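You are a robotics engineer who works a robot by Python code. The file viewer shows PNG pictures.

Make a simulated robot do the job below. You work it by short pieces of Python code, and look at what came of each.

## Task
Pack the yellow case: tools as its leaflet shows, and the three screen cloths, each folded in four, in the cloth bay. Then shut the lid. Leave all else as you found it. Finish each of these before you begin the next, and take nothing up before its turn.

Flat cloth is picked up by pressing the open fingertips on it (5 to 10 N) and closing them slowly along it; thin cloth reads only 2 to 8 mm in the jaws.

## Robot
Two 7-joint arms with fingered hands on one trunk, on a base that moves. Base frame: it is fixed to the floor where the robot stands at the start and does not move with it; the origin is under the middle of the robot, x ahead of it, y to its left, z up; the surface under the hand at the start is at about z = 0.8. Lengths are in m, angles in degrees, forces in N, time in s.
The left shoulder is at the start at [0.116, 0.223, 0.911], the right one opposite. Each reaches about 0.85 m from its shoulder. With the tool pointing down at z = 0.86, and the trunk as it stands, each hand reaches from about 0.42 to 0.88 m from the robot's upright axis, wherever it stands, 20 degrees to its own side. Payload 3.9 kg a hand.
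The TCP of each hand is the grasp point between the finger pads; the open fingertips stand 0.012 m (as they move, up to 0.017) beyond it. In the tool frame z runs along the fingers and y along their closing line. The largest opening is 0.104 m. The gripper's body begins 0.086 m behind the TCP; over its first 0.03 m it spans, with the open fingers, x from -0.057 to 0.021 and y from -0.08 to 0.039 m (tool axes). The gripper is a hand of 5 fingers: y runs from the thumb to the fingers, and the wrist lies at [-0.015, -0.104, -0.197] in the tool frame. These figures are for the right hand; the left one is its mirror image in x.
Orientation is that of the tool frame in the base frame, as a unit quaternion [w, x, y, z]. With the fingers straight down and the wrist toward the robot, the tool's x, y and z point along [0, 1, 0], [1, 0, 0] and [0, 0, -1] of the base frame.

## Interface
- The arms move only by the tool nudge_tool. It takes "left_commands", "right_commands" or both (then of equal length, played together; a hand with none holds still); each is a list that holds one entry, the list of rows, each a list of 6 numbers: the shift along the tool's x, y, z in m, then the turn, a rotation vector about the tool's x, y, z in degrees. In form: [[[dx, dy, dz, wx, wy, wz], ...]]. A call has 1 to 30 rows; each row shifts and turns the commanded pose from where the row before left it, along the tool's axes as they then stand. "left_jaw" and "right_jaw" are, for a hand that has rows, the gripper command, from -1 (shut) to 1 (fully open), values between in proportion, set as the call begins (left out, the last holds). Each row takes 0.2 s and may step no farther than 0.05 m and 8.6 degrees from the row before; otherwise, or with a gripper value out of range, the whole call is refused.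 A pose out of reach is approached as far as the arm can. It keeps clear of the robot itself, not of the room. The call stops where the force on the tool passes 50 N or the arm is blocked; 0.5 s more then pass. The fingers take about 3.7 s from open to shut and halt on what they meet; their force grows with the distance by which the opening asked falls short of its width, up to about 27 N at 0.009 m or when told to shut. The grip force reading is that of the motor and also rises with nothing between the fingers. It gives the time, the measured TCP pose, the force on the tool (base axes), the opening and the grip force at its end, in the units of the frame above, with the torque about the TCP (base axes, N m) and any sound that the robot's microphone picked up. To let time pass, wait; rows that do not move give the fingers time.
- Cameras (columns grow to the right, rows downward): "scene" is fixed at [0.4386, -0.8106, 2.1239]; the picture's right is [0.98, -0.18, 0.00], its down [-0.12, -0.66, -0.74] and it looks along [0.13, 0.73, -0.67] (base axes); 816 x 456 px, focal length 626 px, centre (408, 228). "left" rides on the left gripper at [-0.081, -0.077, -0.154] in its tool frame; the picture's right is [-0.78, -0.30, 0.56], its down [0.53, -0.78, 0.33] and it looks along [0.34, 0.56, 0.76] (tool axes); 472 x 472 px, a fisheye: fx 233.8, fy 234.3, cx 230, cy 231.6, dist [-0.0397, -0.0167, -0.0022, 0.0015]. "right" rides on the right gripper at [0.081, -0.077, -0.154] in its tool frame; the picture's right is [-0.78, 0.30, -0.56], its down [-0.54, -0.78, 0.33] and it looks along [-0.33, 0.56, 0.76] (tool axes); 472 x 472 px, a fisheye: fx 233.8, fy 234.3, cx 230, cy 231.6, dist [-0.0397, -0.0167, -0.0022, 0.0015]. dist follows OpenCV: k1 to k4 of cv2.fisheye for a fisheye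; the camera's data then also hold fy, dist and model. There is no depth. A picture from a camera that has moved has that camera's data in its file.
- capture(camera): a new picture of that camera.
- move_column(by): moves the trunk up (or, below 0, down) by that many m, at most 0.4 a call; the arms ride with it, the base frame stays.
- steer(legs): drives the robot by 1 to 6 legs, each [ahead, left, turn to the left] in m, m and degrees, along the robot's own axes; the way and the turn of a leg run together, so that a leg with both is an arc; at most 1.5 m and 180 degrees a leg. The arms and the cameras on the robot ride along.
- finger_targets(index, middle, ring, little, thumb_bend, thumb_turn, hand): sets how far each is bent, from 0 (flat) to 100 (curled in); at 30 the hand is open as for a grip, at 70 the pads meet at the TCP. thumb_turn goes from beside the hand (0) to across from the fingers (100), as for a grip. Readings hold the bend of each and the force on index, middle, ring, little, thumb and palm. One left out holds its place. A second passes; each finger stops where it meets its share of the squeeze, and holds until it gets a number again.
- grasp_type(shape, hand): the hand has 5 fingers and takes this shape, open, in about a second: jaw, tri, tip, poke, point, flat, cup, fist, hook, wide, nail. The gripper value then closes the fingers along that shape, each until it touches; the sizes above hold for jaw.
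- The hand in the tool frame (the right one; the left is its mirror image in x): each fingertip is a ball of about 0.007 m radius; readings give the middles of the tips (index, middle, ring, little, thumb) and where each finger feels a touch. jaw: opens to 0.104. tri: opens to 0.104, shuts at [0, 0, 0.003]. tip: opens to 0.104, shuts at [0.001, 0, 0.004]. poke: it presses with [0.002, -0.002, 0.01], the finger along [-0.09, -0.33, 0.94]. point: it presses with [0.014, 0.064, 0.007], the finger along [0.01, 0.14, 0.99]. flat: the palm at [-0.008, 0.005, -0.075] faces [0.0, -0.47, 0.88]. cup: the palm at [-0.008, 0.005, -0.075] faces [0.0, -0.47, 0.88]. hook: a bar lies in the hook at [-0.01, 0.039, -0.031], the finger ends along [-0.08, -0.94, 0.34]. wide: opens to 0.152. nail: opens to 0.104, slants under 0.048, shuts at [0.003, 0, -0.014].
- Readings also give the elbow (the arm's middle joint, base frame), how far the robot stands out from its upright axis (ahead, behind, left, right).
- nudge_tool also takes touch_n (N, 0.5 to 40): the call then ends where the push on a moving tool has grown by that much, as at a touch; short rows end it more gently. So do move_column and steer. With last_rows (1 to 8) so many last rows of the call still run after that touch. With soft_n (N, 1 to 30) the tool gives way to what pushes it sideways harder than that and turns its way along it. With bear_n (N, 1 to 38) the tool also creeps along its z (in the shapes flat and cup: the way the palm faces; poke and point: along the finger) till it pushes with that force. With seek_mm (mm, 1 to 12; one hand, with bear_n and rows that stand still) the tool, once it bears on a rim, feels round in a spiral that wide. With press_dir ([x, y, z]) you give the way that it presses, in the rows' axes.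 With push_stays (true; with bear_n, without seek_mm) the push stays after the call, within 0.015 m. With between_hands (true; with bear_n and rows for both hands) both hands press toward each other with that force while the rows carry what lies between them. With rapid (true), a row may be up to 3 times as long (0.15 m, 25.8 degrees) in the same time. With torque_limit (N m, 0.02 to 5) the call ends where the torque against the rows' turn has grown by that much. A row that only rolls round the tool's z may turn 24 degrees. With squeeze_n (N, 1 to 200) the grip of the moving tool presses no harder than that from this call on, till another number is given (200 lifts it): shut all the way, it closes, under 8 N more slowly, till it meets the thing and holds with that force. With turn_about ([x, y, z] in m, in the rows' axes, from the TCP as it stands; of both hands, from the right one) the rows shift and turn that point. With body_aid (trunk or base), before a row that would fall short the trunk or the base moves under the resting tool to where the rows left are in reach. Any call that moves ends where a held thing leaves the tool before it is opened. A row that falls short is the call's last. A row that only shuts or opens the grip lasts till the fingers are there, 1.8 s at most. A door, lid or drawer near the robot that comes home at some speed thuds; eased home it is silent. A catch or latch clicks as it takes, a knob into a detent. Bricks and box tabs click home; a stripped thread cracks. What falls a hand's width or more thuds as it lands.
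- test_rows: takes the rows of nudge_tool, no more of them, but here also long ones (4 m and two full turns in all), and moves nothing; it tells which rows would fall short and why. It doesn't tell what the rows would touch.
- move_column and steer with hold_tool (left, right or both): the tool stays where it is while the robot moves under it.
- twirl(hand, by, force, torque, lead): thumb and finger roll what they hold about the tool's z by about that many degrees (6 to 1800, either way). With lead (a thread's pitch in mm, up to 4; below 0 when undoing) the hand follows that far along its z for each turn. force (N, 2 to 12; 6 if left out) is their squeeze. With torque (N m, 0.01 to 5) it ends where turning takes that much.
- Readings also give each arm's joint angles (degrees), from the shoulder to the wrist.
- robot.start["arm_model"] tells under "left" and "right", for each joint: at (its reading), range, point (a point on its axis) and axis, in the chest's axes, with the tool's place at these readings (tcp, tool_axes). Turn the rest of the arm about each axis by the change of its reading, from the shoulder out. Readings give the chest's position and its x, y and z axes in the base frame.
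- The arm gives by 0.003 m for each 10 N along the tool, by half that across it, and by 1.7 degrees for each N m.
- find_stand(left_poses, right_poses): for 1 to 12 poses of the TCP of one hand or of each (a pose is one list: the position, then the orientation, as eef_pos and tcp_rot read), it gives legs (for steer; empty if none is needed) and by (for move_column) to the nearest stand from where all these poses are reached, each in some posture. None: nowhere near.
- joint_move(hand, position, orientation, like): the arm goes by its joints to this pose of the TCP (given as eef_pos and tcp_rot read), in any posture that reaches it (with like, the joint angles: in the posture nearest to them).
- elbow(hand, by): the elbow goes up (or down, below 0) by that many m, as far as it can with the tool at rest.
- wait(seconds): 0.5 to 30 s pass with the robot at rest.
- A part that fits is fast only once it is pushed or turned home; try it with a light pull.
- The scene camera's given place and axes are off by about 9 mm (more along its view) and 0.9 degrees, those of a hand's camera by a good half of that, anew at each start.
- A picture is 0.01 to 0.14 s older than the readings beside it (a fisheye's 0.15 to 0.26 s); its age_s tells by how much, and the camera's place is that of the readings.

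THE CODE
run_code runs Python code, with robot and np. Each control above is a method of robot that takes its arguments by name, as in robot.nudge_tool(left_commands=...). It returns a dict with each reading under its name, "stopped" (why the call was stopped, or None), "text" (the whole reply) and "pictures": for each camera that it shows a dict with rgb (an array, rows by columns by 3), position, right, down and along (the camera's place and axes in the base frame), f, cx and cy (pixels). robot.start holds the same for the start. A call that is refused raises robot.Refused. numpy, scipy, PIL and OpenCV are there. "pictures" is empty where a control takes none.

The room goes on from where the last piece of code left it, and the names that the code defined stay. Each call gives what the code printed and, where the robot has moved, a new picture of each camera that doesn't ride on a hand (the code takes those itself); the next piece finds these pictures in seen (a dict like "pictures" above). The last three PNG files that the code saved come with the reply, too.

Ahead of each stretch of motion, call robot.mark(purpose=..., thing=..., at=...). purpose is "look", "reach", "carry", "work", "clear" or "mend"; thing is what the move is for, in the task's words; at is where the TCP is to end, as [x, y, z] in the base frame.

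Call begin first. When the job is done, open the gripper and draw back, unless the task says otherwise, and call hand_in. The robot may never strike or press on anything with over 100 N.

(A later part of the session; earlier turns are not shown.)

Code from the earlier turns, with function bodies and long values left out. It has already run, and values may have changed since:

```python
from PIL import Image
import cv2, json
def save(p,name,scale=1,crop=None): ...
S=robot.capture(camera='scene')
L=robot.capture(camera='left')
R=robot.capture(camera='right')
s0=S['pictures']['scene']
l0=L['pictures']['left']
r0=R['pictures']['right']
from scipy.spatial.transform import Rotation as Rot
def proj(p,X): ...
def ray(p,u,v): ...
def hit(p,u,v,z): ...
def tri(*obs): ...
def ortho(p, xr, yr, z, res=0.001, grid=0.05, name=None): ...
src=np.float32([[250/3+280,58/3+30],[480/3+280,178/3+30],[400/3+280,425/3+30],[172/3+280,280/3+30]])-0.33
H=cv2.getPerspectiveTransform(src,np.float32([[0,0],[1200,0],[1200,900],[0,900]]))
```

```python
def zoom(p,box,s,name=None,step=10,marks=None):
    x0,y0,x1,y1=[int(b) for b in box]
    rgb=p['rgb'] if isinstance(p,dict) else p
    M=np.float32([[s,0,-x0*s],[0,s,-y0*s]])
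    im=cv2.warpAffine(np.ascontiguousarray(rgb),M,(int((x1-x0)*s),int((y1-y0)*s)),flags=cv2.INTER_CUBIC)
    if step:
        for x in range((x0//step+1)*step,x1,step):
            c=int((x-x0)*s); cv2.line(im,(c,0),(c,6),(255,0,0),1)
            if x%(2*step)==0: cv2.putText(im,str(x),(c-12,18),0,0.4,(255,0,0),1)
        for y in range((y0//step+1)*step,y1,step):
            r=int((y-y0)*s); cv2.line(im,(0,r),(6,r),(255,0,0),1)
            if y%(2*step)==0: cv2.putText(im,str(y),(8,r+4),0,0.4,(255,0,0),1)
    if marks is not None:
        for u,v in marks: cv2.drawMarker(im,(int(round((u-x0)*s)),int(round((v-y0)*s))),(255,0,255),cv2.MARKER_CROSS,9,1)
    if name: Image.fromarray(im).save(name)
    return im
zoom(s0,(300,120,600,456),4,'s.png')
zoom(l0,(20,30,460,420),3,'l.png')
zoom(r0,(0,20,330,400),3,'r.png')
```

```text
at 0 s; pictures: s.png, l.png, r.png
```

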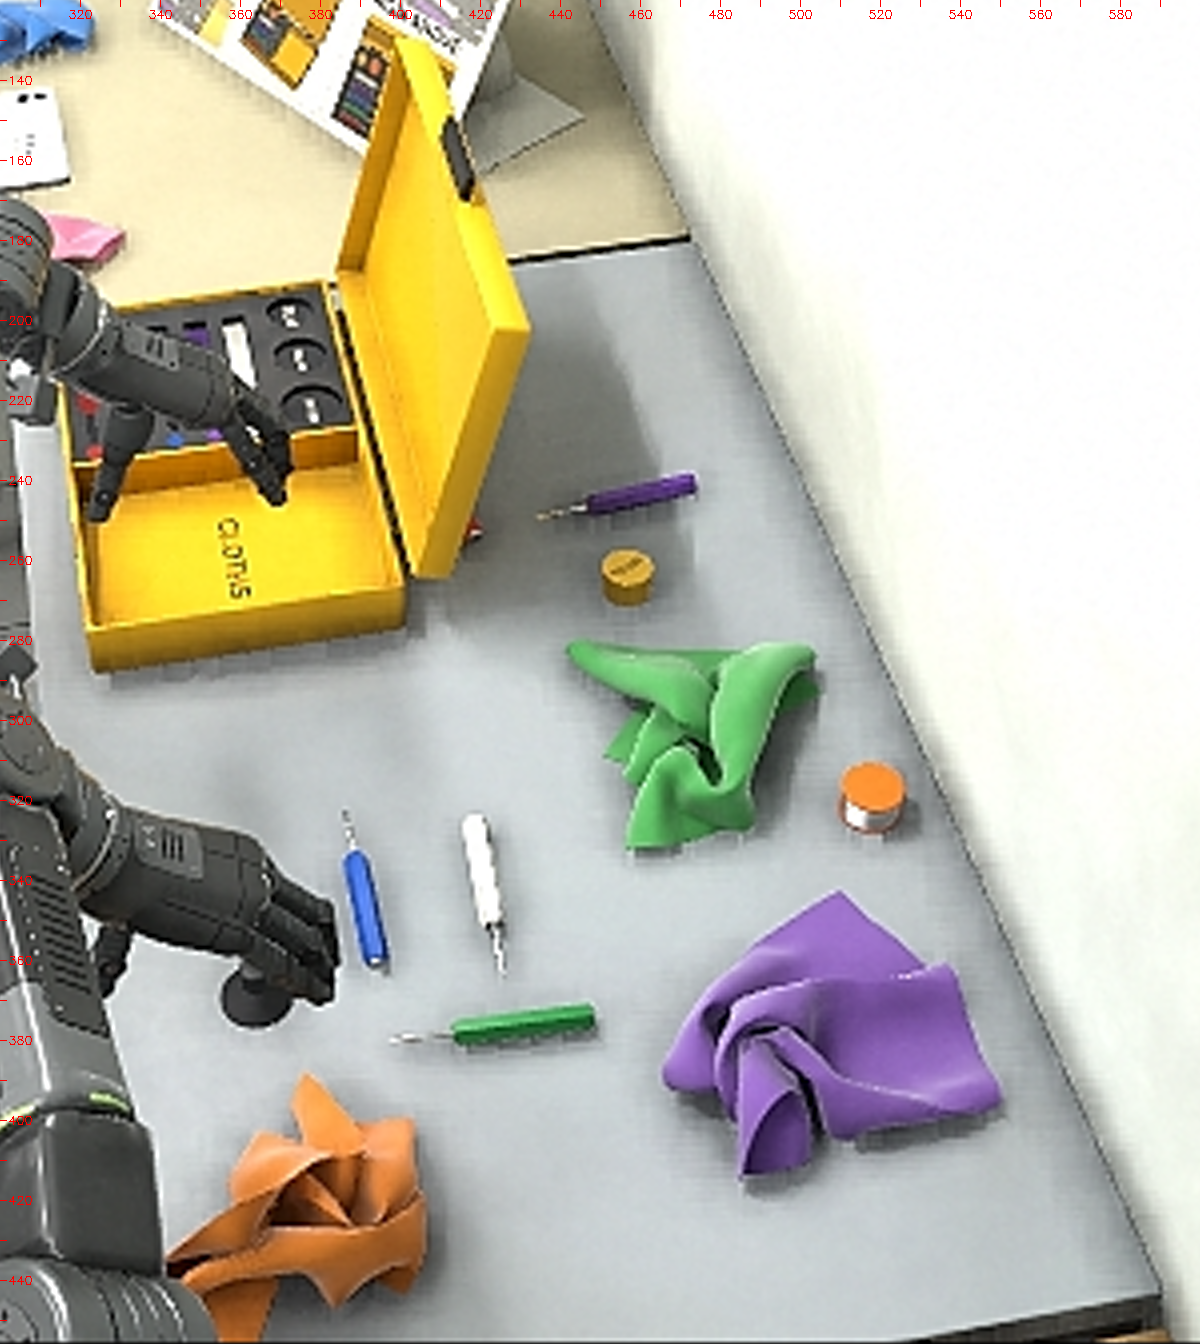

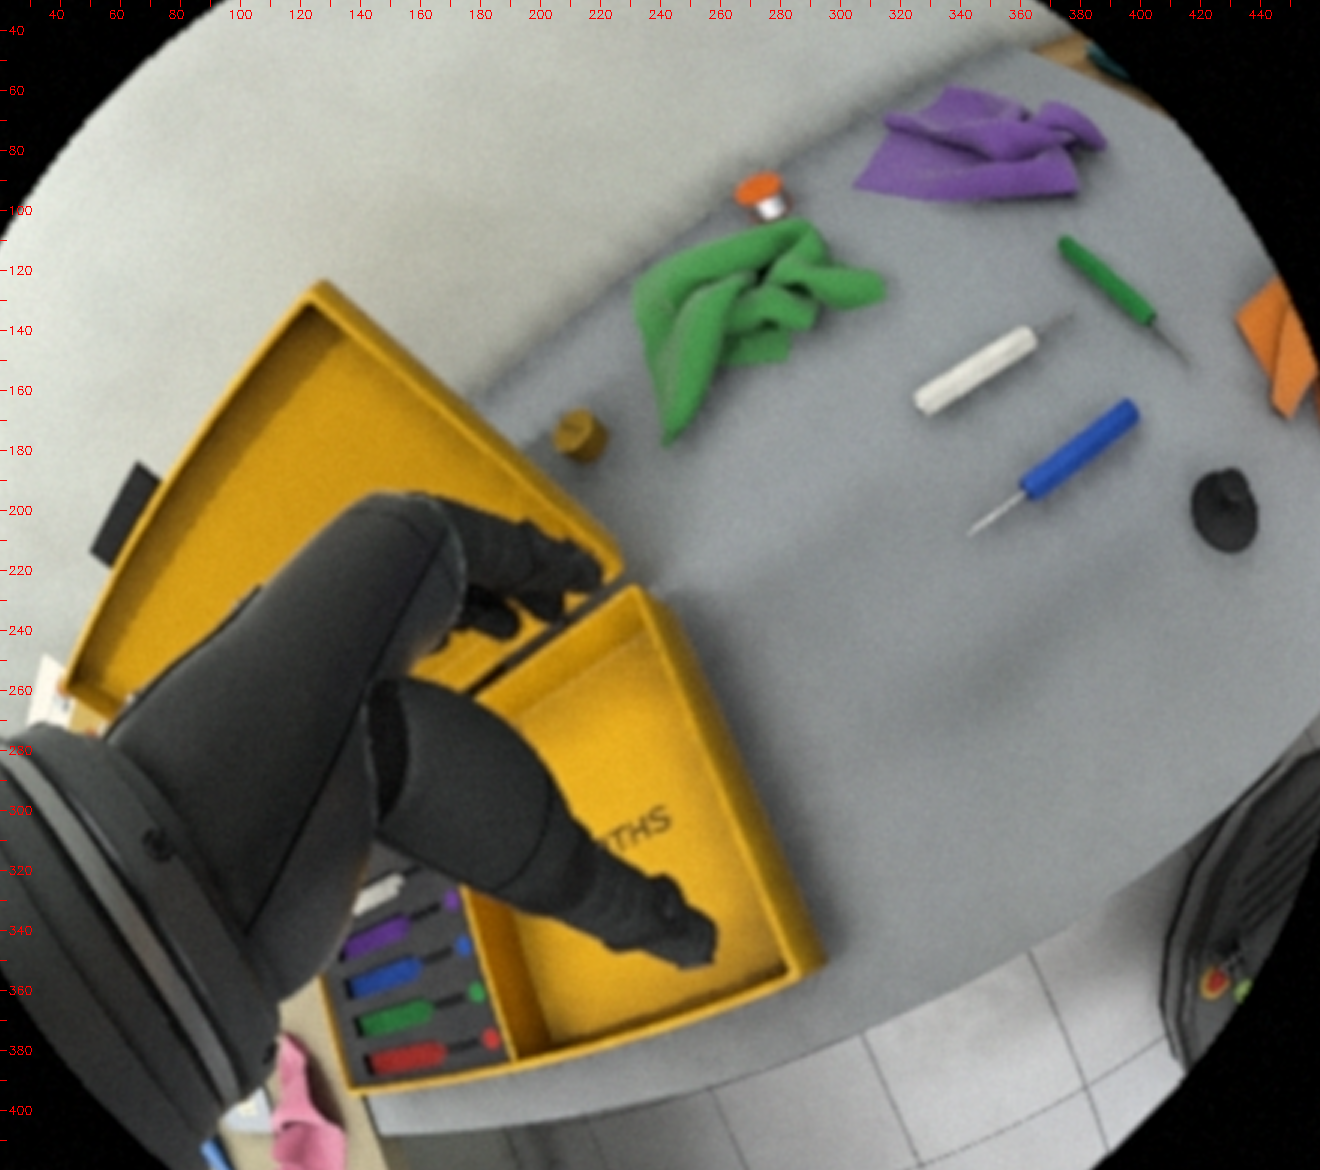

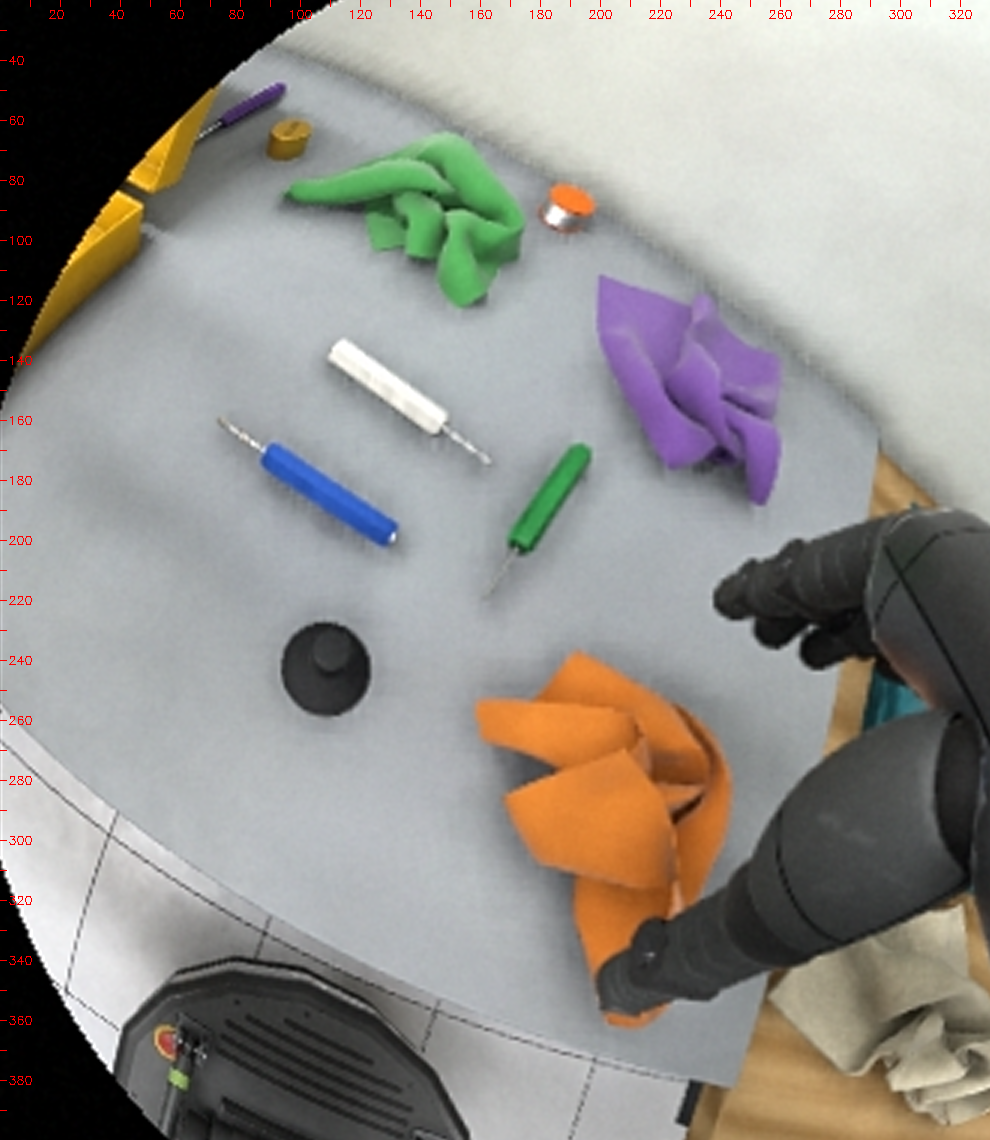

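```python
from scipy.optimize import least_squares
PICS={'s0':('scene',s0),'l0':('left',l0),'r0':('right',r0)}
OBS=[]  # (point, pic, u, v, sigma)
def addobs(name,pic,u,v,sg=0.7): OBS.append((name,pic,u,v,sg))
cs=lambda X,Y:(300+X/4,120+Y/4); cl=lambda X,Y:(20+X/3,30+Y/3); cr=lambda X,Y:(X/3,20+Y/3)
T={'blue_tip':((345,812),(968,535),(219,419)),'blue_neck':((355,853),(1027,490),(267,454)),'blue_end':((376,962),(1133,407),(393,537)),
'white_end':((474,817),(921,406),(335,349)),'white_neck':((494,926),(1031,336),(441,425)),'white_tip':((503,972),(1075,315),(491,463)),
'green_end':((593,1016),(1063,240),(582,449)),'green_neck':((454,1034),(1150,319),(519,547)),'green_tip':((391,1041),(1189,362),(486,597)),
'cup_base':((255,1001),(1224,511),(326,669)),'solder_top':((872,786),(758,188),(572,198)),'flux_top':((628,567),(574,430),(293,130)),
'pcorner':((840,890),(853,187),(599,275)),'tab_fr':((1160,1292),None,(878,425)),'case_brt':((405,585),(638,586),(141,205)),
'lid_br':((415,577),(624,572),(152,193)),'case_frt':((87,631),(795,979),None),'case_frb':((95,673),(826,963),None),
'lid_tr':((496,331),(322,281),None),'lid_tl':((395,40),(60,690),None),'purple_end':((695,483),None,(283,88)),'purple_neck':((588,504),None,(222,122)),
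'div_ft':((73,464),(517,1060),None),'dot_red':((95,452),(491,1038),None),'dot_blue':((175,440),(465,945),None),'dot_purple':((213,434),(452,900),None)}
for n,(a,b,c) in T.items():
    if a: addobs(n,'s0',*cs(*a))
    if b: addobs(n,'l0',*cl(*b))
    if c: addobs(n,'r0',*cr(*c))
ZC={'blue_neck':0.008,'blue_end':0.008,'white_end':0.009,'white_neck':0.009,'green_end':0.008,'green_neck':0.008,'cup_base':0.003,'tab_fr':0,'case_frb':0,'purple_end':0.008,'purple_neck':0.008}
def Rq(q): return Rot.from_quat([q[1],q[2],q[3],q[0]]).as_matrix()
def qR(R): q=Rot.from_matrix(R).as_quat(); return [float(q[3]),float(q[0]),float(q[1]),float(q[2])]
st=robot.start
KNOWN={}
for h,n,i in (('left','lth',4),('left','lix',0),('right','rth',4),('right','rix',0)):
    KNOWN[n]=(np.array(st[h+'_eef_pos'])+Rq(st[h+'_tcp_rot'])@np.array(st[h+'_fingertips'][i]),0.003)
addobs('lth','l0',*cl(700,948),1.5);addobs('lix','l0',*cl(585,572),1.5);addobs('rth','r0',*cr(617,992),1.5);addobs('rix','r0',*cr(732,598),1.5)
addobs('lth','s0',*cs(98,512),1);addobs('lix','s0',*cs(277,495),1)
CAL={'scene':np.zeros(6),'left':np.zeros(6),'right':np.zeros(6)}
def corr(p,c):
    M=np.stack([p['right'],p['down'],p['along']],1); M2=M@Rot.from_rotvec(c[:3]).as_matrix()
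    q=dict(p); q['right'],q['down'],q['along']=M2.T; q['position']=p['position']+M@c[3:]; return q
ZT=[0.8,0.02]
PTS={}
def bundle(verbose=True):
    names=sorted({o[0] for o in OBS}); cams=['scene','left','right']
    x0=list(np.concatenate([CAL[c] for c in cams]))+[ZT[0]]
    for n in names:
        if n in PTS: x0+=list(PTS[n])
        elif n in KNOWN: x0+=list(KNOWN[n][0])
        else:
            ob=[(corr(PICS[o[1]][1],CAL[PICS[o[1]][0]]),o[2],o[3]) for o in OBS if o[0]==n]
            x0+=list(tri(*ob)[0] if len(ob)>1 else hit(*ob[0],ZT[0]+ZC.get(n,0)))
    idx={n:19+3*i for i,n in enumerate(names)}
    def f(x):
        C={c:x[6*i:6*i+6] for i,c in enumerate(cams)}; P={k:corr(v[1],C[v[0]]) for k,v in PICS.items()}
        r=[]
        for n,pic,u,v,sg in OBS: r+=list((proj(P[pic],x[idx[n]:idx[n]+3])-[u,v])/sg)
        r+=list(C['scene'][:3]/np.radians(0.6))+list(C['scene'][3:]/np.array([0.006,0.006,0.012]))
        for c in cams[1:]: r+=list(C[c][:3]/np.radians(0.35))+list(C[c][3:]/0.0035)
        r.append((x[18]-ZT[0])/ZT[1])
        for n in names:
            if n in ZC: r.append((x[idx[n]+2]-x[18]-ZC[n])/0.0015)
            if n in KNOWN: r+=list((x[idx[n]:idx[n]+3]-KNOWN[n][0])/KNOWN[n][1])
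        return np.array(r)
    s=least_squares(f,np.array(x0),loss='soft_l1',f_scale=1.5,x_scale=0.01); x=s.x
    for i,c in enumerate(cams): CAL[c]=x[6*i:6*i+6]
    for n in names: PTS[n]=x[idx[n]:idx[n]+3]
    r=f(x)
    cov=np.linalg.pinv(s.jac.T@s.jac); sd=np.sqrt(np.diag(cov))
    print('zt',x[18].round(4),'+-',sd[18].round(4),'rms',np.sqrt(np.mean(r[:2*len(OBS)]**2)).round(2))
    for c in cams: print(c,np.degrees(CAL[c][:3]).round(2),(CAL[c][3:]*1000).round(1))
    if verbose:
        for n in names: print(n,PTS[n].round(4),(sd[idx[n]:idx[n]+3]*1000).round(1))
    for i,o in enumerate(OBS):
        if np.hypot(*r[2*i:2*i+2])>2.5: print('big',o[:2],r[2*i:2*i+2].round(1))
bundle()
```

```text
zt 0.7961 +- 0.0037 rms 0.45
scene [ 0.55 -1.12  0.03] [-0.8  0.2  1.5]
left [ 0.17  0.41 -0.27] [ 0.5 -1.6 -5.8]
right [-0.19 -0.12  0.17] [-1.4 -2.5  4.7]
blue_end [0.5441 0.1679 0.8044] [2.5 2.  3.8]
blue_neck [0.5418 0.2563 0.8046] [2.5 2.1 3.8]
blue_tip [0.542  0.2976 0.8015] [2.6 2.1 4.1]
case_brt [0.6083 0.4685 0.8403] [3.5 3.2 4.5]
case_frb [0.3808 0.4646 0.7958] [2.4 2.8 4. ]
case_frt [0.3792 0.4688 0.8332] [2.3 3.6 6.4]
cup_base [0.4649 0.1596 0.7978] [2.2 2.  3.9]
div_ft [0.3798 0.6397 0.8424] [ 2.7 25.5 25. ]
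dot_blue [0.4593 0.6597 0.8379] [ 3.4 12.4 11.5]
dot_purple [0.4888 0.6575 0.8416] [3.6 9.8 9.1]
dot_red [0.3976 0.6747 0.8227] [ 2.9 29.  27.3]
flux_top [0.7783 0.4777 0.8194] [4.4 3.5 4.4]
green_end [0.6728 0.1043 0.8048] [3.3 2.4 3.8]
green_neck [0.5842 0.106  0.8039] [2.8 2.2 3.8]
green_tip [0.5455 0.1079 0.803 ] [2.7 2.2 4.1]
lid_br [0.6178 0.4707 0.8453] [3.4 3.1 4.2]
lid_tl [0.6628 0.8331 1.0686] [4.4 6.7 4. ]
lid_tr [0.6755 0.4633 1.0678] [3.6 2.8 2.9]
lix [0.5178 0.4265 0.9819] [2.3 2.1 2.4]
lth [0.3971 0.4315 0.9818] [2.1 2.2 2.7]
pcorner [0.8538 0.1767 0.7986] [4.6 2.7 4.3]
purple_end [0.854  0.5747 0.8042] [5.  5.1 4. ]
purple_neck [0.767  0.5659 0.804 ] [4.4 4.9 3.9]
rix [0.4925 0.057  0.9816] [2.4 2.1 2.5]
rth [0.373  0.0507 0.9822] [2.1 2.2 2.8]
solder_top [0.8933 0.2415 0.8227] [4.8 2.8 4.2]
tab_fr [ 0.9557 -0.1298  0.7961] [5.4 4.  3.9]
white_end [0.6259 0.2735 0.8053] [3.  2.2 3.8]
white_neck [0.6234 0.1851 0.8048] [3.  2.2 3.8]
white_tip [0.6215 0.1472 0.8029] [3.2 2.2 4.2]
at 0 s; pictures: none, as the robot has not moved
```

```python
def C(k): return corr(PICS[k][1],CAL[PICS[k][0]])
print('red end',hit(C('s0'),*cs(477,533),0.805))
print('lid outer top',hit(C('s0'),*cs(530,330),1.061),'lid outer bottom',hit(C('s0'),*cs(447,577),0.838))
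for n,uv in {'p1':(290,316),'p2':(302,358),'p3':(311,408)}.items(): print(n,hit(C('s0'),*cs(*uv),0.825))
for n,uv in {'red_l':(370,1064),'red_r':(445,1050),'green_l':(360,1024),'green_r':(432,1011),'blue_l':(349,988),'blue_r':(420,968),'case_flt':(350,1092)}.items(): print(n,hit(C('l0'),*cl(*uv),0.83 if n!='case_flt' else 0.841))
print('leaflet', hit(C('s0'),337,123,0.8), )
def Ryaw(yaw,pitch=0,roll=0):
    # yaw about base z; pitch about tool x; roll about tool y (deg)
    R0=np.array([[0,1,0],[1,0,0],[0,0,-1.]])
    return Rot.from_euler('z',yaw,degrees=True).as_matrix()@R0@Rot.from_euler('y',roll,degrees=True).as_matrix()@Rot.from_euler('x',pitch,degrees=True).as_matrix()
def pose(p,R): return list(map(float,p))+qR(R)
AM=robot.start['arm_model']
def fk(h,q,cp,cR):
    m=AM[h]; R=np.eye(3); t=np.zeros(3); pts=[]; axs=[]
    for i in range(7):
        p=np.array(m['point'][i]); a=np.array(m['axis'][i]); a=a/np.linalg.norm(a)
        pts.append(R@p+t); axs.append(R@a)
        Ri=Rot.from_rotvec(a*np.radians(q[i]-m['at'][i])).as_matrix()
        t=R@(p-Ri@p)+t; R=R@Ri
    tcp=R@np.array(m['tcp'])+t; TR=R@np.array(m['tool_axes']).T
    return cp+cR@tcp, cR@TR, [cp+cR@p for p in pts],[cR@a for a in axs]
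cp0=np.array(st['chest position']); cR0=np.array(st['chest axes']).T
for h in ('left','right'):
    r=fk(h,st[h+'_joint angles'],cp0,cR0); print(r[0],st[h+'_eef_pos'],np.round(r[2],3))
print(robot.find_stand(left_poses=[pose([0.625,0.23,0.81],Ryaw(0)),pose([0.52,0.75,0.84],Ryaw(0)),pose([0.63,0.105,0.81],Ryaw(-90)),pose([0.543,0.21,0.81],Ryaw(180))])['text'])
print(robot.find_stand(left_poses=[pose([0.81,0.57,0.81],Ryaw(-85))])['text'])
print(robot.find_stand(right_poses=[pose([0.81,0.57,0.81],Ryaw(95))])['text'])
print(robot.find_stand(right_poses=[pose([0.81,0.57,0.81],Ryaw(-85))])['text'])
print(robot.find_stand(right_poses=[pose([0.81,0.57,0.81],Ryaw(95)),pose([0.49,0.75,0.84],Ryaw(180))])['text'])
print(robot.find_stand(right_poses=[pose([0.893,0.24,0.81],Ryaw(0))])['text'])
```

```text
red end [0.67713827 0.54900884 0.805     ]
lid outer top [0.70016604 0.47303724 1.061     ] lid outer bottom [0.64156659 0.47320128 0.838     ]
p1 [0.56646963 0.81139751 0.825     ]
p2 [0.56956671 0.75553805 0.825     ]
p3 [0.56896706 0.69259807 0.825     ]
red_l [0.39424867 0.80655667 0.83      ]
red_r [0.39580951 0.71390256 0.83      ]
green_l [0.42768347 0.80600386 0.83      ]
green_r [0.42482725 0.71612456 0.83      ]
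blue_l [0.45821538 0.80966686 0.83      ]
blue_r [0.45660696 0.71727236 0.83      ]
case_flt [0.3722995  0.82964188 0.841     ]
leaflet [0.48787222 1.34505804 0.8       ]
[0.45641748 0.42960559 0.98687767] [0.4585, 0.4316, 0.9845] [[0.116 0.154 0.911]
 [0.116 0.223 0.911]
 [0.111 0.317 0.939]
 [0.115 0.534 1.017]
 [0.192 0.517 1.076]
 [0.352 0.444 1.184]
 [0.385 0.445 1.14 ]]
[0.4320142  0.04830553 0.98561303] [0.4341, 0.0505, 0.984] [[ 0.116 -0.154  0.911]
 [ 0.116 -0.223  0.911]
 [ 0.188 -0.241  0.976]
 [ 0.356 -0.264  1.131]
 [ 0.357 -0.169  1.157]
 [ 0.328  0.033  1.183]
 [ 0.361  0.033  1.139]]
legs: [[0.15, 0.075, 0.0]]
by: 0.0
legs: [[0.225, 0.3, 0.0], [0.0, 0.0, -15.0]]
by: 0.1
legs: [[0.225, 0.375, 0.0], [0.0, 0.0, 30.0]]
by: 0.1
legs: [[0.225, 0.675, 0.0], [0.0, 0.0, 15.0]]
by: 0.1
legs: [[0.225, 0.525, 0.0], [0.0, 0.0, 15.0]]
by: 0.1
legs: [[0.15, 0.3, 0.0], [0.0, 0.0, 15.0]]
by: 0.0
at 0 s; pictures: scene
```

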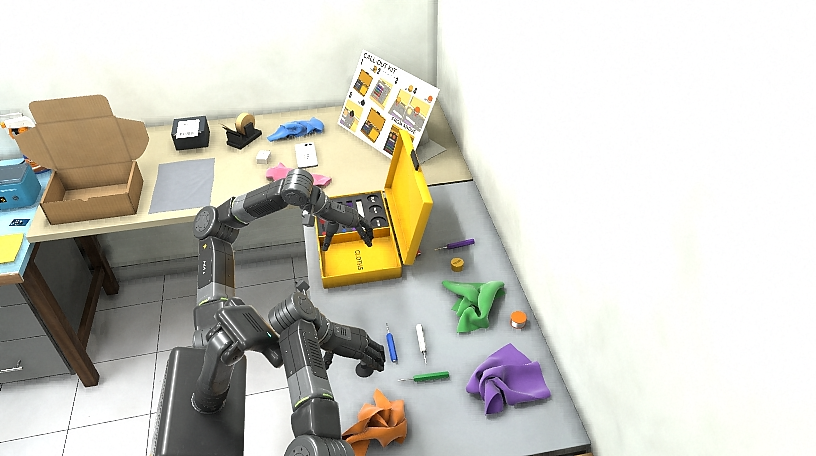

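```python
def rotm(a,t):
    K=np.array([[0,-a[2],a[1]],[a[2],0,-a[0]],[-a[1],a[0],0]]); return np.eye(3)+np.sin(t)*K+(1-np.cos(t))*K@K
AMn={h:dict(P=np.array(AM[h]['point']),A=np.array(AM[h]['axis'])/np.linalg.norm(AM[h]['axis'],axis=1)[:,None],at=np.array(AM[h]['at']),rng=np.array(AM[h]['range']),tcp=np.array(AM[h]['tcp'])+np.array([0.003,0.002,-0.001]),T=np.array(AM[h]['tool_axes']).T) for h in AM}
def fk(h,q,cp,cR):
    m=AMn[h]; R=cR.copy(); t=cp.copy(); pts=np.zeros((7,3)); axs=np.zeros((7,3))
    for i in range(7):
        p=m['P'][i]; a=m['A'][i]; pts[i]=R@p+t; axs[i]=R@a
        Ri=rotm(a,np.radians(q[i]-m['at'][i])); t=R@(p-Ri@p)+t; R=R@Ri
    return R@m['tcp']+t,R@m['T'],pts,axs
def ik(h,p,R,cp,cR,q0,it=40,center=0.0):
    q=np.array(q0,float); rng=AMn[h]['rng']
    for k in range(it):
        x,Rx,pts,axs=fk(h,q,cp,cR)
        e=np.r_[p-x,0.3*Rot.from_matrix(R@Rx.T).as_rotvec()]
        if np.linalg.norm(e)<3e-4 and (center==0 or k>3): return q,True
        J=np.vstack([np.cross(axs,x-pts).T,0.3*axs.T])
        Jp=J.T@np.linalg.inv(J@J.T+1e-4*np.eye(6)); dq=Jp@e
        if center and k<3:
            g=-(q-rng.mean(1))/(rng[:,1]-rng[:,0])*2; dq=dq+center*(np.eye(7)-Jp@J)@(g**3)
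        dq*=min(1,0.4/max(np.abs(dq).max(),1e-9)); q=np.clip(q+np.degrees(dq),rng[:,0]+2,rng[:,1]-2)
    return q,False
def chest(bx,by,hd,cx,cz,pitch):
    Rz=Rot.from_euler('z',hd,degrees=True).as_matrix()
    return np.array([bx,by,0])+Rz@np.array([cx,0,cz]),Rz@Rot.from_euler('y',pitch,degrees=True).as_matrix()
# lid as a box
LID=dict(o=np.array([0.618,0.466,0.845]),u=np.array([np.sin(np.radians(14)),0,np.cos(np.radians(14))]),n=np.array([np.cos(np.radians(14)),0,-np.sin(np.radians(14))]),L=0.232,W=0.367,T=0.028)
def lid_d(P):
    d=np.atleast_2d(P)-LID['o']; a=np.stack([d@LID['u'],d[:,1],d@LID['n']],1); hi=np.array([LID['L'],LID['W'],LID['T']])
    d1=np.linalg.norm(np.maximum(0,np.maximum(-a,a-hi)),axis=1)
    lo=np.array([LID['L'],0.145,0.008]); hi=np.array([LID['L']+0.025,0.225,0.02])
    return np.minimum(d1,np.linalg.norm(np.maximum(0,np.maximum(lo-a,a-hi)),axis=1))
def arm_clear(h,q,cp,cR):
    x,R,pts,axs=fk(h,q,cp,cR); s=np.linspace(0,1,12)[:,None]
    up=pts[1]+(pts[3]-pts[1])*s; fo=pts[3]+(pts[5]-pts[3])*s; ha=pts[5]+(pts[6]+(pts[6]-pts[5])*0.7-pts[5])*s
    return min(lid_d(up).min()-0.055,lid_d(fo).min()-0.048,lid_d(ha).min()-0.042)
rs=np.random.RandomState(0)
def postures(h,p,R,cp,cR,n=25):
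    out=[]; rng=AMn[h]['rng']
    for k in range(n):
        q0=rng[:,0]+(rng[:,1]-rng[:,0])*rs.uniform(0.1,0.9,7)
        q,ok=ik(h,np.array(p,float),R,cp,cR,q0)
        if ok:
            pts=fk(h,q,cp,cR)[2]
            out.append((float(np.min(np.minimum(q-rng[:,0],rng[:,1]-q))),arm_clear(h,q,cp,cR),q,pts[3]))
    return out
tasks={'white':([0.625,0.235,0.808],Ryaw(0)),'wslot':([0.52,0.76,0.85],Ryaw(0)),'blue180':([0.543,0.215,0.808],Ryaw(180)),'blue0':([0.543,0.215,0.808],Ryaw(0)),'bslotA':([0.457,0.76,0.85],Ryaw(0)),'bslotB':([0.457,0.76,0.85],Ryaw(180)),
'green-90':([0.625,0.105,0.808],Ryaw(-90)),'green90':([0.625,0.105,0.808],Ryaw(90)),'gslotB':([0.426,0.76,0.85],Ryaw(180)),'purple':([0.805,0.57,0.808],Ryaw(96)),'pslotB':([0.488,0.76,0.85],Ryaw(180)),'red':([0.72,0.58,0.808],Ryaw(180)),'rslotA':([0.395,0.76,0.85],Ryaw(0))}
import time; t0=time.time()
for stand in [(0.05,0.42,25,0.07,1.12,14),(0.17,0.44,30,0.07,1.12,14)]:
    cp,cR=chest(*stand); print(stand,'shoulder',fk('right',AMn['right']['at'],cp,cR)[2][1].round(3))
    for n,(p,R) in tasks.items():
        o=[a for a in postures('right',p,R,cp,cR) if a[3][2]>0.95]
        o.sort(key=lambda a:-min(a[0],a[1]*1000))
        print(' ',n,len(o),*[(round(a[0]),round(a[1],3),a[2].round().astype(int).tolist(),a[3].round(2).tolist()) for a in o[:2]])
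print(time.time()-t0)
```

```text
(0.05, 0.42, 25, 0.07, 1.12, 14) shoulder [0.242 0.261 1.11 ]
  white 8 (13, np.float64(0.214), [-39, 85, 31, 131, 36, -64, 77], [0.37, -0.04, 1.08]) (13, np.float64(0.214), [92, 93, -101, 131, -144, 61, -98], [0.38, -0.04, 1.11])
  wslot 4 (8, np.float64(0.134), [119, -15, -120, 78, -102, 77, -60], [0.48, 0.48, 1.18]) (4, np.float64(0.117), [80, -10, -73, 78, -157, 111, -86], [0.48, 0.45, 0.99])
  blue180 11 (22, np.float64(0.186), [-34, 125, 8, 104, 137, -72, -147], [0.5, 0.09, 1.22]) (17, np.float64(0.186), [93, 77, -96, 104, -68, 98, 50], [0.46, 0.01, 1.09])
  blue0 0
  bslotA 2 (5, np.float64(0.122), [90, -12, -88, 83, 43, -110, 113], [0.48, 0.47, 1.04]) (3, np.float64(0.122), [88, -12, -86, 83, 39, -112, 111], [0.48, 0.47, 1.03])
  bslotB 9 (8, np.float64(0.054), [97, -15, -91, 36, 121, -94, -103], [0.48, 0.49, 1.07]) (7, np.float64(0.054), [100, -16, -98, 36, 129, -92, -105], [0.48, 0.49, 1.09])
  green-90 11 (20, np.float64(0.211), [-28, 108, 12, 113, 71, -88, 152], [0.45, 0.02, 1.17]) (15, np.float64(0.137), [122, -8, 130, 113, 45, 18, -126], [0.51, 0.42, 1.2])
  green90 16 (50, np.float64(0.37), [65, 97, -76, 86, -42, 64, 84], [0.37, -0.04, 1.13]) (49, np.float64(0.37), [47, 98, -61, 86, -38, 62, 82], [0.37, -0.04, 1.14])
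  gslotB 5 (7, np.float64(0.084), [84, -16, -63, 46, -89, 103, 87], [0.46, 0.48, 1.02]) (4, np.float64(0.084), [80, -19, -51, 46, -102, 109, 87], [0.45, 0.49, 1.0])
  purple 0
  pslotB 0
  red 0
  rslotA 2 (3, np.float64(0.168), [109, -20, -105, 86, 68, -99, 132], [0.46, 0.51, 1.13]) (2, np.float64(0.175), [111, -21, -107, 86, -109, 96, -47], [0.46, 0.51, 1.14])
(0.17, 0.44, 30, 0.07, 1.12, 14) shoulder [0.375 0.298 1.11 ]
  white 0
  wslot 2 (8, np.float64(0.012), [103, -10, -100, 96, -118, 107, -45], [0.61, 0.52, 1.1]) (7, np.float64(0.008), [101, -9, -99, 96, 61, -108, 134], [0.62, 0.52, 1.09])
  blue180 13 (14, np.float64(0.078), [126, -1, 131, 130, 50, 53, -62], [0.65, 0.45, 1.22]) (14, np.float64(0.186), [116, 104, -123, 130, 105, -96, -123], [0.48, -0.01, 1.09])
  blue0 0
  bslotA 1 (2, np.float64(0.038), [100, -17, -99, 97, 63, -113, 141], [0.58, 0.55, 1.09])
  bslotB 6 (14, np.float64(-0.004), [74, -7, -62, 77, -91, 101, 109], [0.59, 0.49, 0.96]) (20, np.float64(-0.021), [82, -3, -73, 77, 100, -91, -71], [0.62, 0.48, 1.0])
  green-90 8 (7, np.float64(0.057), [119, -2, 126, 137, -47, -21, -38], [0.65, 0.45, 1.19]) (7, np.float64(0.021), [111, -7, 121, 137, -57, -29, -23], [0.65, 0.48, 1.14])
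  green90 13 (25, np.float64(0.289), [37, 122, -84, 105, -6, 49, 47], [0.47, 0.02, 1.25]) (23, np.float64(0.289), [88, 124, -104, 105, -46, 62, 79], [0.38, -0.03, 1.15])
  gslotB 7 (16, np.float64(0.052), [115, -7, -115, 80, 147, -59, -87], [0.62, 0.51, 1.16]) (11, np.float64(0.074), [122, -12, -125, 80, -17, 55, 82], [0.6, 0.52, 1.2])
  purple 9 (61, np.float64(0.074), [87, 49, -82, 83, 103, -54, -41], [0.68, 0.2, 1.04]) (56, np.float64(0.074), [93, 49, -91, 83, 108, -49, -43], [0.69, 0.21, 1.07])
  pslotB 4 (2, np.float64(0.024), [131, -19, -145, 73, 11, 62, 59], [0.56, 0.54, 1.23]) (10, np.float64(-0.002), [73, -7, -56, 73, 85, -105, -75], [0.59, 0.49, 0.95])
  red 5 (10, np.float64(0.014), [83, 27, -71, 66, -76, 105, 71], [0.69, 0.33, 1.01]) (12, np.float64(0.009), [115, 20, -135, 66, -26, 79, 51], [0.69, 0.37, 1.16])
  rslotA 0
4.007697105407715
at 0 s; pictures: none, as the robot has not moved
```

```python
Z={}
for h in AMn:
    x,R,pts,axs=fk(h,np.zeros(7),np.zeros(3),np.eye(3)); Z[h]=dict(x=x,R=R,P=pts,A=axs)
    print(h,pts.round(3),axs.round(2))
def rotv(a,t):
    K=np.array([[0,-a[2],a[1]],[a[2],0,-a[0]],[-a[1],a[0],0]]); t=np.asarray(t)[...,None,None]
    return np.eye(3)+np.sin(t)*K+(1-np.cos(t))*(K@K)
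def dec(R,a1,a2,a3):
    # R=rot(a1)rot(a2)rot(a3): two solutions
    v=R@a3; c=v@a1
    A=a1@(a3-(a3@a2)*a2); B=a1@np.cross(a2,a3); c=c-(a3@a2)*(a1@a2)
    ph=np.arctan2(B,A); d=np.arccos(np.clip(c/np.hypot(A,B),-1,1)); out=[]
    for t2 in (ph+d,ph-d):
        R2=rotv(a2,t2); u=R2@a3
        up=u-np.outer(u@a1,a1); vp=v-np.outer(v@a1,a1)
        t1=np.arctan2(np.cross(up,vp)@a1,(up*vp).sum(1))
        R3=np.swapaxes(rotv(a1,t1)@R2,1,2)@R; w=R3@a2
        t3=np.arctan2(np.cross(a2,w)@a3,w@a2)
        out.append((np.degrees(np.stack([t1,t2,t3],1))+180)%360-180)
    return out
PH=np.radians(np.arange(0,360,4.))
for h in Z:
    z=Z[h]; z['q4']=np.arange(15,160,0.25); z['Wq']=rotv(z['A'][3],np.radians(z['q4']))@(z['P'][5]-z['P'][3])+z['P'][3]-z['P'][1]; z['D']=np.linalg.norm(z['Wq'],axis=1); z['wt']=z['R'].T@(z['P'][5]-z['x'])
    print(z['D'].max(),z['D'][z['q4']==144],z['wt'])
def allik(h,p,R,cp,cR):
    z=Z[h]; Rc=cR.T@R; W=cR.T@(np.asarray(p)-cp)+Rc@z['wt']; d=W-z['P'][1]; D=np.linalg.norm(d)
    if D>z['D'].max() or D<z['D'].min(): return None
    i=np.argmin(np.abs(z['D']-D)); q4=z['q4'][i]; w0=z['Wq'][i]/z['D'][i]; dn=d/D
    ax=np.cross(w0,dn); R0=rotv(ax/np.linalg.norm(ax),np.arccos(w0@dn)); R3=rotv(dn,PH)@R0
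    E=cp+(z['P'][1]+R3@(z['P'][3]-z['P'][1]))@cR.T
    Rw=np.swapaxes(R3@rotv(z['A'][3],np.radians(q4)),1,2)@(Rc@z['R'].T)
    Q=[np.c_[a,np.full(len(PH),q4),b] for a in dec(R3,*z['A'][:3]) for b in dec(Rw,*z['A'][4:])]
    Q=np.concatenate(Q); E=np.tile(E,(4,1)); rng=AMn[h]['rng']; m=np.minimum(Q-rng[:,0],rng[:,1]-Q).min(1)
    S=cp+cR@z['P'][1]; Ww=cp+cR@W
    k=m>0
    if not k.any(): return None
    Q,E,m=Q[k],E[k],m[k]; s=np.linspace(0,1,10)[None,:,None]
    fo=E[:,None]+(Ww-E)[:,None]*s; up=S+(E-S)[:,None]*s
    cl=np.minimum(lid_d(fo.reshape(-1,3)).reshape(len(E),-1).min(1)-0.048,lid_d(up.reshape(-1,3)).reshape(len(E),-1).min(1)-0.055)
    return dict(Q=Q,E=E,m=m,cl=cl,W=Ww,S=S)
def best(h,p,R,cp,cR):
    o=allik(h,p,R,cp,cR)
    if o is None: return -1,None
    sc=np.minimum(np.minimum(o['m'],o['cl']*500),(o['E'][:,2]-0.92)*400); i=np.argmax(sc)
    return sc[i],(o['Q'][i].round().astype(int).tolist(),o['E'][i].round(2).tolist(),round(o['cl'][i],3))
tasks.update({'gslotA':([0.426,0.76,0.85],Ryaw(0)),'rslotB':([0.395,0.76,0.85],Ryaw(180)),'redlean':([0.69,0.57,0.808],Ryaw(180,20,0)),'flux':([0.778,0.478,0.812],Ryaw(70)),'p1':([0.567,0.785,0.85],Ryaw(60)),'solder':([0.893,0.24,0.812],Ryaw(45)),'cup':([0.465,0.16,0.82],Ryaw(90))})
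def search(h,names,top=5):
    res=[]
    for cz,cx,pt in ((1.025,0.075,18),(1.125,0.07,14),(1.22,0.06,10)):
      for bx in (0,0.06,0.12,0.18):
        for by in np.arange(0,0.61,0.1):
          for hd in (-15,0,15,30):
            cp,cR=chest(bx,by,hd,cx,cz,pt); sc=[]
            for n in names:
                sc.append(best(h,*tasks[n],cp,cR)[0])
                if sc[-1]<0: break
            res.append((round(min(sc),1),bx,round(by,2),hd,cz,np.round(sc).tolist()))
    res.sort(reverse=True); print(h,names)
    for r in res[:top]: print('  ',[float(x) for x in r[:5]],r[5])
t0=time.time()
search('left',['white','wslot','blue180','bslotA','green-90','gslotA'],8)
search('right',['purple','pslotB','red'],8)
search('right',['rslotA'])
search('right',['flux','p1','solder','cup'])
print(time.time()-t0)
```

```text
left [[ 0.038  0.152  0.   ]
 [ 0.038  0.221  0.   ]
 [ 0.038  0.221 -0.098]
 [ 0.058  0.222 -0.327]
 [ 0.038  0.222 -0.424]
 [ 0.039  0.222 -0.63 ]
 [ 0.039  0.223 -0.685]] [[ 0. -1. -0.]
 [ 1.  0.  0.]
 [-0. -0.  1.]
 [ 0. -1. -0.]
 [-0. -0.  1.]
 [ 0. -1. -0.]
 [-0. -0.  1.]]
right [[ 0.038 -0.156 -0.   ]
 [ 0.038 -0.225 -0.   ]
 [ 0.038 -0.225 -0.099]
 [ 0.059 -0.224 -0.328]
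 [ 0.039 -0.224 -0.425]
 [ 0.039 -0.224 -0.631]
 [ 0.04  -0.224 -0.686]] [[ 0. -1. -0.]
 [-1. -0. -0.]
 [ 0.  0. -1.]
 [ 0. -1. -0.]
 [ 0.  0. -1.]
 [ 0. -1. -0.]
 [ 0.  0. -1.]]
0.6298830612878566 [0.23402197] [ 0.01300248 -0.10683937 -0.19927597]
0.6298938007159876 [0.23393078] [-0.01691888 -0.10682204 -0.19934405]
left ['white', 'wslot', 'blue180', 'bslotA', 'green-90', 'gslotA']
   [32.7, 0.06, 0.2, -15.0, 1.22] [34.0, 38.0, 35.0, 34.0, 51.0, 33.0]
   [31.6, 0.12, 0.2, 0.0, 1.22] [36.0, 44.0, 32.0, 38.0, 36.0, 35.0]
   [29.8, 0.18, 0.1, 15.0, 1.22] [30.0, 63.0, 30.0, 54.0, 36.0, 49.0]
   [29.0, 0.12, 0.1, 0.0, 1.22] [29.0, 51.0, 33.0, 44.0, 52.0, 42.0]
   [29.0, 0.06, 0.1, -15.0, 1.22] [29.0, 46.0, 33.0, 40.0, 56.0, 40.0]
   [29.0, 0.0, 0.2, -15.0, 1.22] [46.0, 45.0, 29.0, 37.0, 49.0, 36.0]
   [28.7, 0.06, 0.1, 0.0, 1.22] [40.0, 64.0, 29.0, 51.0, 45.0, 47.0]
   [28.5, 0.0, 0.1, -15.0, 1.22] [41.0, 53.0, 28.0, 45.0, 62.0, 42.0]
right ['purple', 'pslotB', 'red']
   [12.0, 0.18, 0.5, 30.0, 1.22] [31.0, 12.0, 13.0]
   [12.0, 0.18, 0.5, 30.0, 1.025] [37.0, 12.0, 14.0]
   [11.6, 0.18, 0.4, 30.0, 1.025] [41.0, 12.0, 14.0]
   [10.6, 0.18, 0.5, 30.0, 1.125] [35.0, 12.0, 11.0]
   [9.7, 0.18, 0.6, 30.0, 1.22] [23.0, 10.0, 14.0]
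   [9.7, 0.18, 0.6, 30.0, 1.125] [27.0, 11.0, 10.0]
   [8.3, 0.18, 0.4, 30.0, 1.125] [39.0, 12.0, 8.0]
   [8.2, 0.18, 0.6, 30.0, 1.025] [30.0, 12.0, 8.0]
right ['rslotA']
   [23.7, 0.0, 0.5, 30.0, 1.025] [24.0]
   [22.2, 0.0, 0.6, 15.0, 1.025] [22.0]
   [22.0, 0.0, 0.5, 30.0, 1.22] [22.0]
   [21.6, 0.0, 0.6, 30.0, 1.22] [22.0]
   [21.5, 0.0, 0.5, 30.0, 1.125] [22.0]
right ['flux', 'p1', 'solder', 'cup']
   [32.2, 0.06, 0.5, 30.0, 1.125] [34.0, 33.0, 35.0, 32.0]
   [29.2, 0.12, 0.6, 15.0, 1.125] [34.0, 29.0, 32.0, 33.0]
   [27.6, 0.12, 0.5, 30.0, 1.22] [34.0, 28.0, 49.0, 34.0]
   [26.8, 0.12, 0.5, 15.0, 1.22] [34.0, 27.0, 33.0, 31.0]
   [25.8, 0.06, 0.4, 30.0, 1.22] [34.0, 31.0, 31.0, 26.0]
1.7686004638671875
at 0 s; pictures: none, as the robot has not moved
```

```python
tasks.update({'fluxL':([0.778,0.478,0.812],Ryaw(60)),'p1L':([0.567,0.785,0.85],Ryaw(0)),'solderL':([0.893,0.24,0.812],Ryaw(-30)),'cupL':([0.465,0.16,0.82],Ryaw(-70)),'pslotBt':([0.488,0.76,0.85],Ryaw(180,-8,0)),'red135':([0.68,0.565,0.808],Ryaw(135,0,0))})
print('wrist check',[ (n,(np.array(tasks[n][0])+tasks[n][1]@Z['right']['wt']).round(3)) for n in ('pslotBt','redlean')])
search('left',['white','wslot','blue180','bslotA','green-90','gslotA','rslotA','fluxL','p1L','solderL','cupL'],8)
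search('right',['purple','pslotBt','red135'],8)
for x in (0.85,0.95,1.05,1.15):
    print(x,robot.find_stand(right_poses=[pose([x,0.3,0.9],Ryaw(90))])['text'].replace('\n',' '))
```

```text
wrist check [('pslotBt', array([0.622, 0.777, 1.033])), ('redlean', array([0.722, 0.587, 1.032]))]
left ['white', 'wslot', 'blue180', 'bslotA', 'green-90', 'gslotA', 'rslotA', 'fluxL', 'p1L', 'solderL', 'cupL']
   [14.2, 0.18, 0.1, 15.0, 1.22] [30.0, 63.0, 30.0, 54.0, 36.0, 49.0, 45.0, 14.0, 66.0, 17.0, 14.0]
   [13.8, 0.12, 0.1, 0.0, 1.22] [29.0, 51.0, 33.0, 44.0, 52.0, 42.0, 39.0, 15.0, 60.0, 23.0, 14.0]
   [13.5, 0.06, 0.1, -15.0, 1.22] [29.0, 46.0, 33.0, 40.0, 56.0, 40.0, 40.0, 15.0, 47.0, 14.0, 14.0]
   [10.5, 0.12, 0.2, -15.0, 1.22] [24.0, 35.0, 30.0, 34.0, 36.0, 37.0, 39.0, 11.0, 38.0, 30.0, 10.0]
   [8.4, 0.12, 0.3, -15.0, 1.22] [27.0, 26.0, 29.0, 21.0, 31.0, 20.0, 20.0, 8.0, 34.0, 23.0, 22.0]
   [7.0, 0.06, 0.2, -15.0, 1.125] [23.0, 39.0, 31.0, 36.0, 38.0, 34.0, 31.0, 11.0, 38.0, 27.0, 7.0]
   [6.1, 0.18, 0.2, 0.0, 1.22] [26.0, 38.0, 28.0, 32.0, 33.0, 31.0, 31.0, 6.0, 44.0, 23.0, 13.0]
   [5.8, 0.18, 0.3, 0.0, 1.22] [23.0, 20.0, 21.0, 15.0, 23.0, 14.0, 14.0, 6.0, 28.0, 12.0, 26.0]
right ['purple', 'pslotBt', 'red135']
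   [-1.0, 0.18, 0.6, -15.0, 1.22] [-1]
   [-1.0, 0.18, 0.6, -15.0, 1.025] [6.0, -1.0]
   [-1.0, 0.18, 0.5, 0.0, 1.22] [10.0, -1.0]
   [-1.0, 0.18, 0.5, 0.0, 1.125] [23.0, -1.0]
   [-1.0, 0.18, 0.5, 0.0, 1.025] [27.0, -1.0]
   [-1.0, 0.18, 0.5, -15.0, 1.22] [-1]
   [-1.0, 0.18, 0.5, -15.0, 1.125] [-1]
   [-1.0, 0.18, 0.5, -15.0, 1.025] [-1]
0.85 legs: [[0.225, 0.225, 0.0], [0.0, 0.0, 30.0]] by: 0.1
0.95 legs: [[0.225, 0.3, 0.0], [0.0, 0.0, 30.0]] by: 0.1
1.05 legs: None by: None
1.15 legs: None by: None
at 0 s; pictures: scene
```

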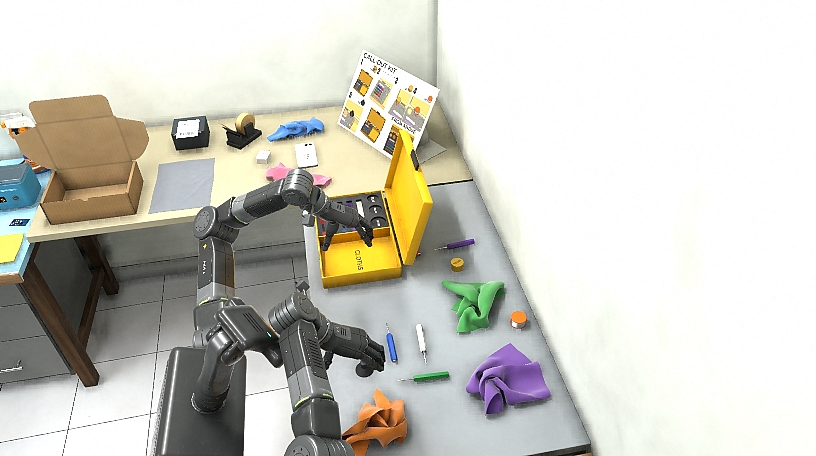

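```python
ST=dict(robot.start)
def upd(r):
    for k,v in r.items():
        if k not in ('pictures',): ST[k]=v
    return r
def show(r=None,hands=('left','right')):
    r=r or ST
    print('t',r.get('time'),'stopped',r.get('stopped'),'base',r.get('robot x, y, heading'),'chest',r.get('chest position'))
    for h in hands:
        R=Rq(ST[h+'_tcp_rot']); 
        print(h,ST[h+'_eef_pos'],'yaw',round(np.degrees(np.arctan2(R[1,1],R[0,1])),1),'z',R[:,2].round(2),'F',ST[h+'_force'],'open',ST[h+'_opening'],'gf',ST[h+'_grip_force'],'ff',ST[h+'_finger forces'],'\n   q',ST[h+'_joint angles'],'elb',ST[h+'_elbow'])
robot.mark(purpose='reach',thing='purple screwdriver',at=[0.805,0.57,0.81])
r=upd(robot.move_column(by=0.2)); print(r['text'])
```

```text
time: 3.0
left_eef_pos: [0.4589, 0.4323, 1.1834]
left_tcp_rot: [0.001, 0.707, 0.707, -0.001]
left_force: [0.4, 0.2, -0.3]
left_torque: [-0.03, 0.04, -0.01]
left_opening: 0.1035
left_grip_force: 0.0
left_shape: jaw
left_bend: [30.0, 30.0, 30.0, 30.0, 30.0, 97.0]
left_finger forces: [0.1, 0.0, 0.0, 0.0, 0.1, 0.0]
left_fingertips: [[-0.0061, 0.0575, 0.0029], [0.0105, 0.0593, 0.004], [0.0287, 0.0597, -0.0001], [0.0437, 0.0568, -0.0192], [0.0001, -0.0594, 0.0019]]
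left_joint angles: [-3.7, 118.5, 25.2, 93.9, 109.9, -67.2, 16.6]
left_elbow: [0.067, 0.507, 1.305]
right_eef_pos: [0.4341, 0.051, 1.1832]
right_tcp_rot: [0.001, 0.707, 0.707, 0.001]
right_force: [0.0, 0.0, 0.1]
right_torque: [0.0, 0.01, 0.0]
right_opening: 0.1037
right_grip_force: 0.1
right_shape: jaw
right_bend: [30.0, 30.0, 30.0, 30.0, 30.0, 97.0]
right_finger forces: [0.0, 0.0, 0.0, 0.1, 0.0, 0.0]
right_fingertips: [[0.0063, 0.0578, 0.0027], [-0.0114, 0.0588, 0.0034], [-0.0274, 0.0586, 0.0], [-0.0434, 0.0571, -0.0193], [0.0001, -0.059, 0.0018]]
right_joint angles: [125.2, 10.4, -82.3, 93.8, -94.9, 97.0, -97.2]
right_elbow: [0.304, -0.262, 1.318]
trunk travel left (down, up): [-0.261, 0.13]
robot x, y, heading: [-0.0001, -0.0024, 0.0]
stands out: [0.54, 0.39, 0.58, 0.32]
chest position: [-0.0109, 0.0025, 1.1468]
chest axes: [[0.998, -0.0001, -0.0628], [0.0, 1.0, -0.0022], [0.0628, 0.0022, 0.998]]
at 3 s; pictures: scene
```

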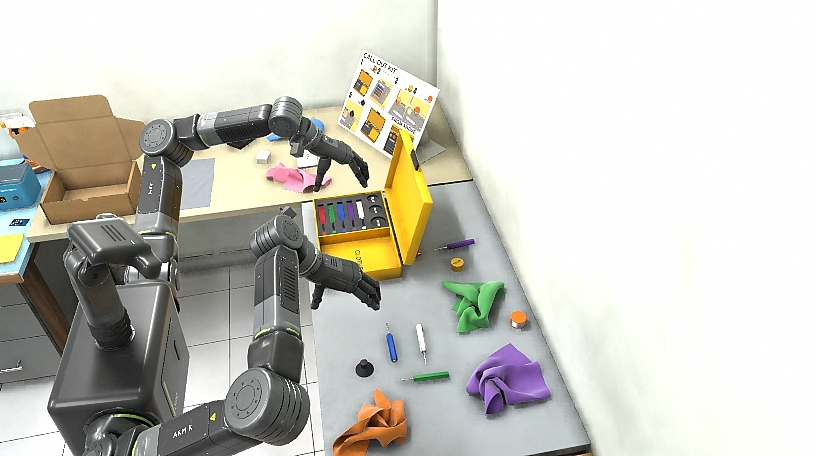

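```python
NP=[0]
def cap(cam,key=None):
    p=robot.capture(camera=cam)['pictures'][cam]
    if key is None: NP[0]+=1; key=cam[0]+str(NP[0])
    PICS[key]=(cam,p); return key
cap('scene','s1');cap('left','l1');cap('right','r1')
for x in (0.85,0.95,1.0):
    print(x,robot.find_stand(right_poses=[pose([x,0.3,0.9],Ryaw(90))])['text'].replace('\n',' '))
tasks['pslotBt']=([0.488,0.76,0.85],Ryaw(180,8,0))
print(robot.find_stand(right_poses=[pose(*tasks[n]) for n in ('purple','pslotBt','red135')])['text'])
def search(h,names,top=5,trunks=((1.147,-0.011,3.6),),bxs=(0.1,0.15,0.2,0.225,0.25),hds=(-15,0,15,30,45)):
    res=[]
    for cz,cx,pt in trunks:
      for bx in bxs:
        for by in np.arange(0,0.61,0.05):
          for hd in hds:
            cp,cR=chest(bx,by,hd,cx,cz,pt); sc=[]
            for n in names:
                sc.append(best(h,*tasks[n],cp,cR)[0])
                if sc[-1]<0: break
            res.append((round(min(sc),1),bx,round(by,2),hd,cz,np.round(sc).tolist()))
    res.sort(reverse=True); print(h,names)
    for r in res[:top]: print('  ',[float(x) for x in r[:5]],r[5])
search('right',['purple','pslotBt','red135'],10,bxs=(0.15,0.2,0.225))
search('left',['white','wslot','blue180','bslotA','green-90','gslotA','rslotA'],6,bxs=(0.1,0.15,0.2,0.225))
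zoom(PICS['s1'][1],(300,170,440,300),8,'s.png')
save(PICS['l1'][1],'l.png',2); save(PICS['r1'][1],'r.png',2)
```

```text
0.85 legs: [[0.225, 0.225, 0.0], [0.0, 0.0, 30.0]] by: -0.1
0.95 legs: [[0.3, 0.375, 0.0], [0.0, 0.0, 30.0]] by: 0.1
1.0 legs: None by: None
legs: [[0.225, 0.525, 0.0], [0.0, 0.0, 15.0]]
by: -0.1
right ['purple', 'pslotBt', 'red135']
   [11.6, 0.225, 0.35, 45.0, 1.147] [41.0, 16.0, 12.0]
   [11.3, 0.225, 0.4, 45.0, 1.147] [40.0, 22.0, 11.0]
   [10.0, 0.225, 0.45, 45.0, 1.147] [39.0, 22.0, 10.0]
   [9.1, 0.2, 0.35, 45.0, 1.147] [38.0, 17.0, 9.0]
   [8.7, 0.2, 0.4, 45.0, 1.147] [37.0, 25.0, 9.0]
   [7.9, 0.225, 0.5, 45.0, 1.147] [36.0, 19.0, 8.0]
   [7.5, 0.2, 0.45, 45.0, 1.147] [36.0, 23.0, 7.0]
   [6.7, 0.225, 0.45, 30.0, 1.147] [35.0, 15.0, 7.0]
   [5.5, 0.2, 0.5, 45.0, 1.147] [34.0, 20.0, 6.0]
   [5.4, 0.225, 0.5, 30.0, 1.147] [34.0, 21.0, 5.0]
left ['white', 'wslot', 'blue180', 'bslotA', 'green-90', 'gslotA', 'rslotA']
   [30.0, 0.1, 0.2, -15.0, 1.147] [34.0, 35.0, 30.0, 36.0, 49.0, 36.0, 34.0]
   [29.5, 0.15, 0.15, 0.0, 1.147] [32.0, 47.0, 30.0, 37.0, 43.0, 33.0, 33.0]
   [29.4, 0.1, 0.15, -15.0, 1.147] [30.0, 36.0, 29.0, 37.0, 54.0, 40.0, 40.0]
   [28.9, 0.15, 0.2, 0.0, 1.147] [37.0, 44.0, 29.0, 35.0, 35.0, 32.0, 31.0]
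   [28.6, 0.15, 0.1, 0.0, 1.147] [30.0, 45.0, 29.0, 40.0, 50.0, 36.0, 34.0]
   [27.8, 0.2, 0.1, 15.0, 1.147] [31.0, 64.0, 28.0, 55.0, 35.0, 47.0, 45.0]
at 3 s; pictures: scene, s.png, l.png, r.png
```

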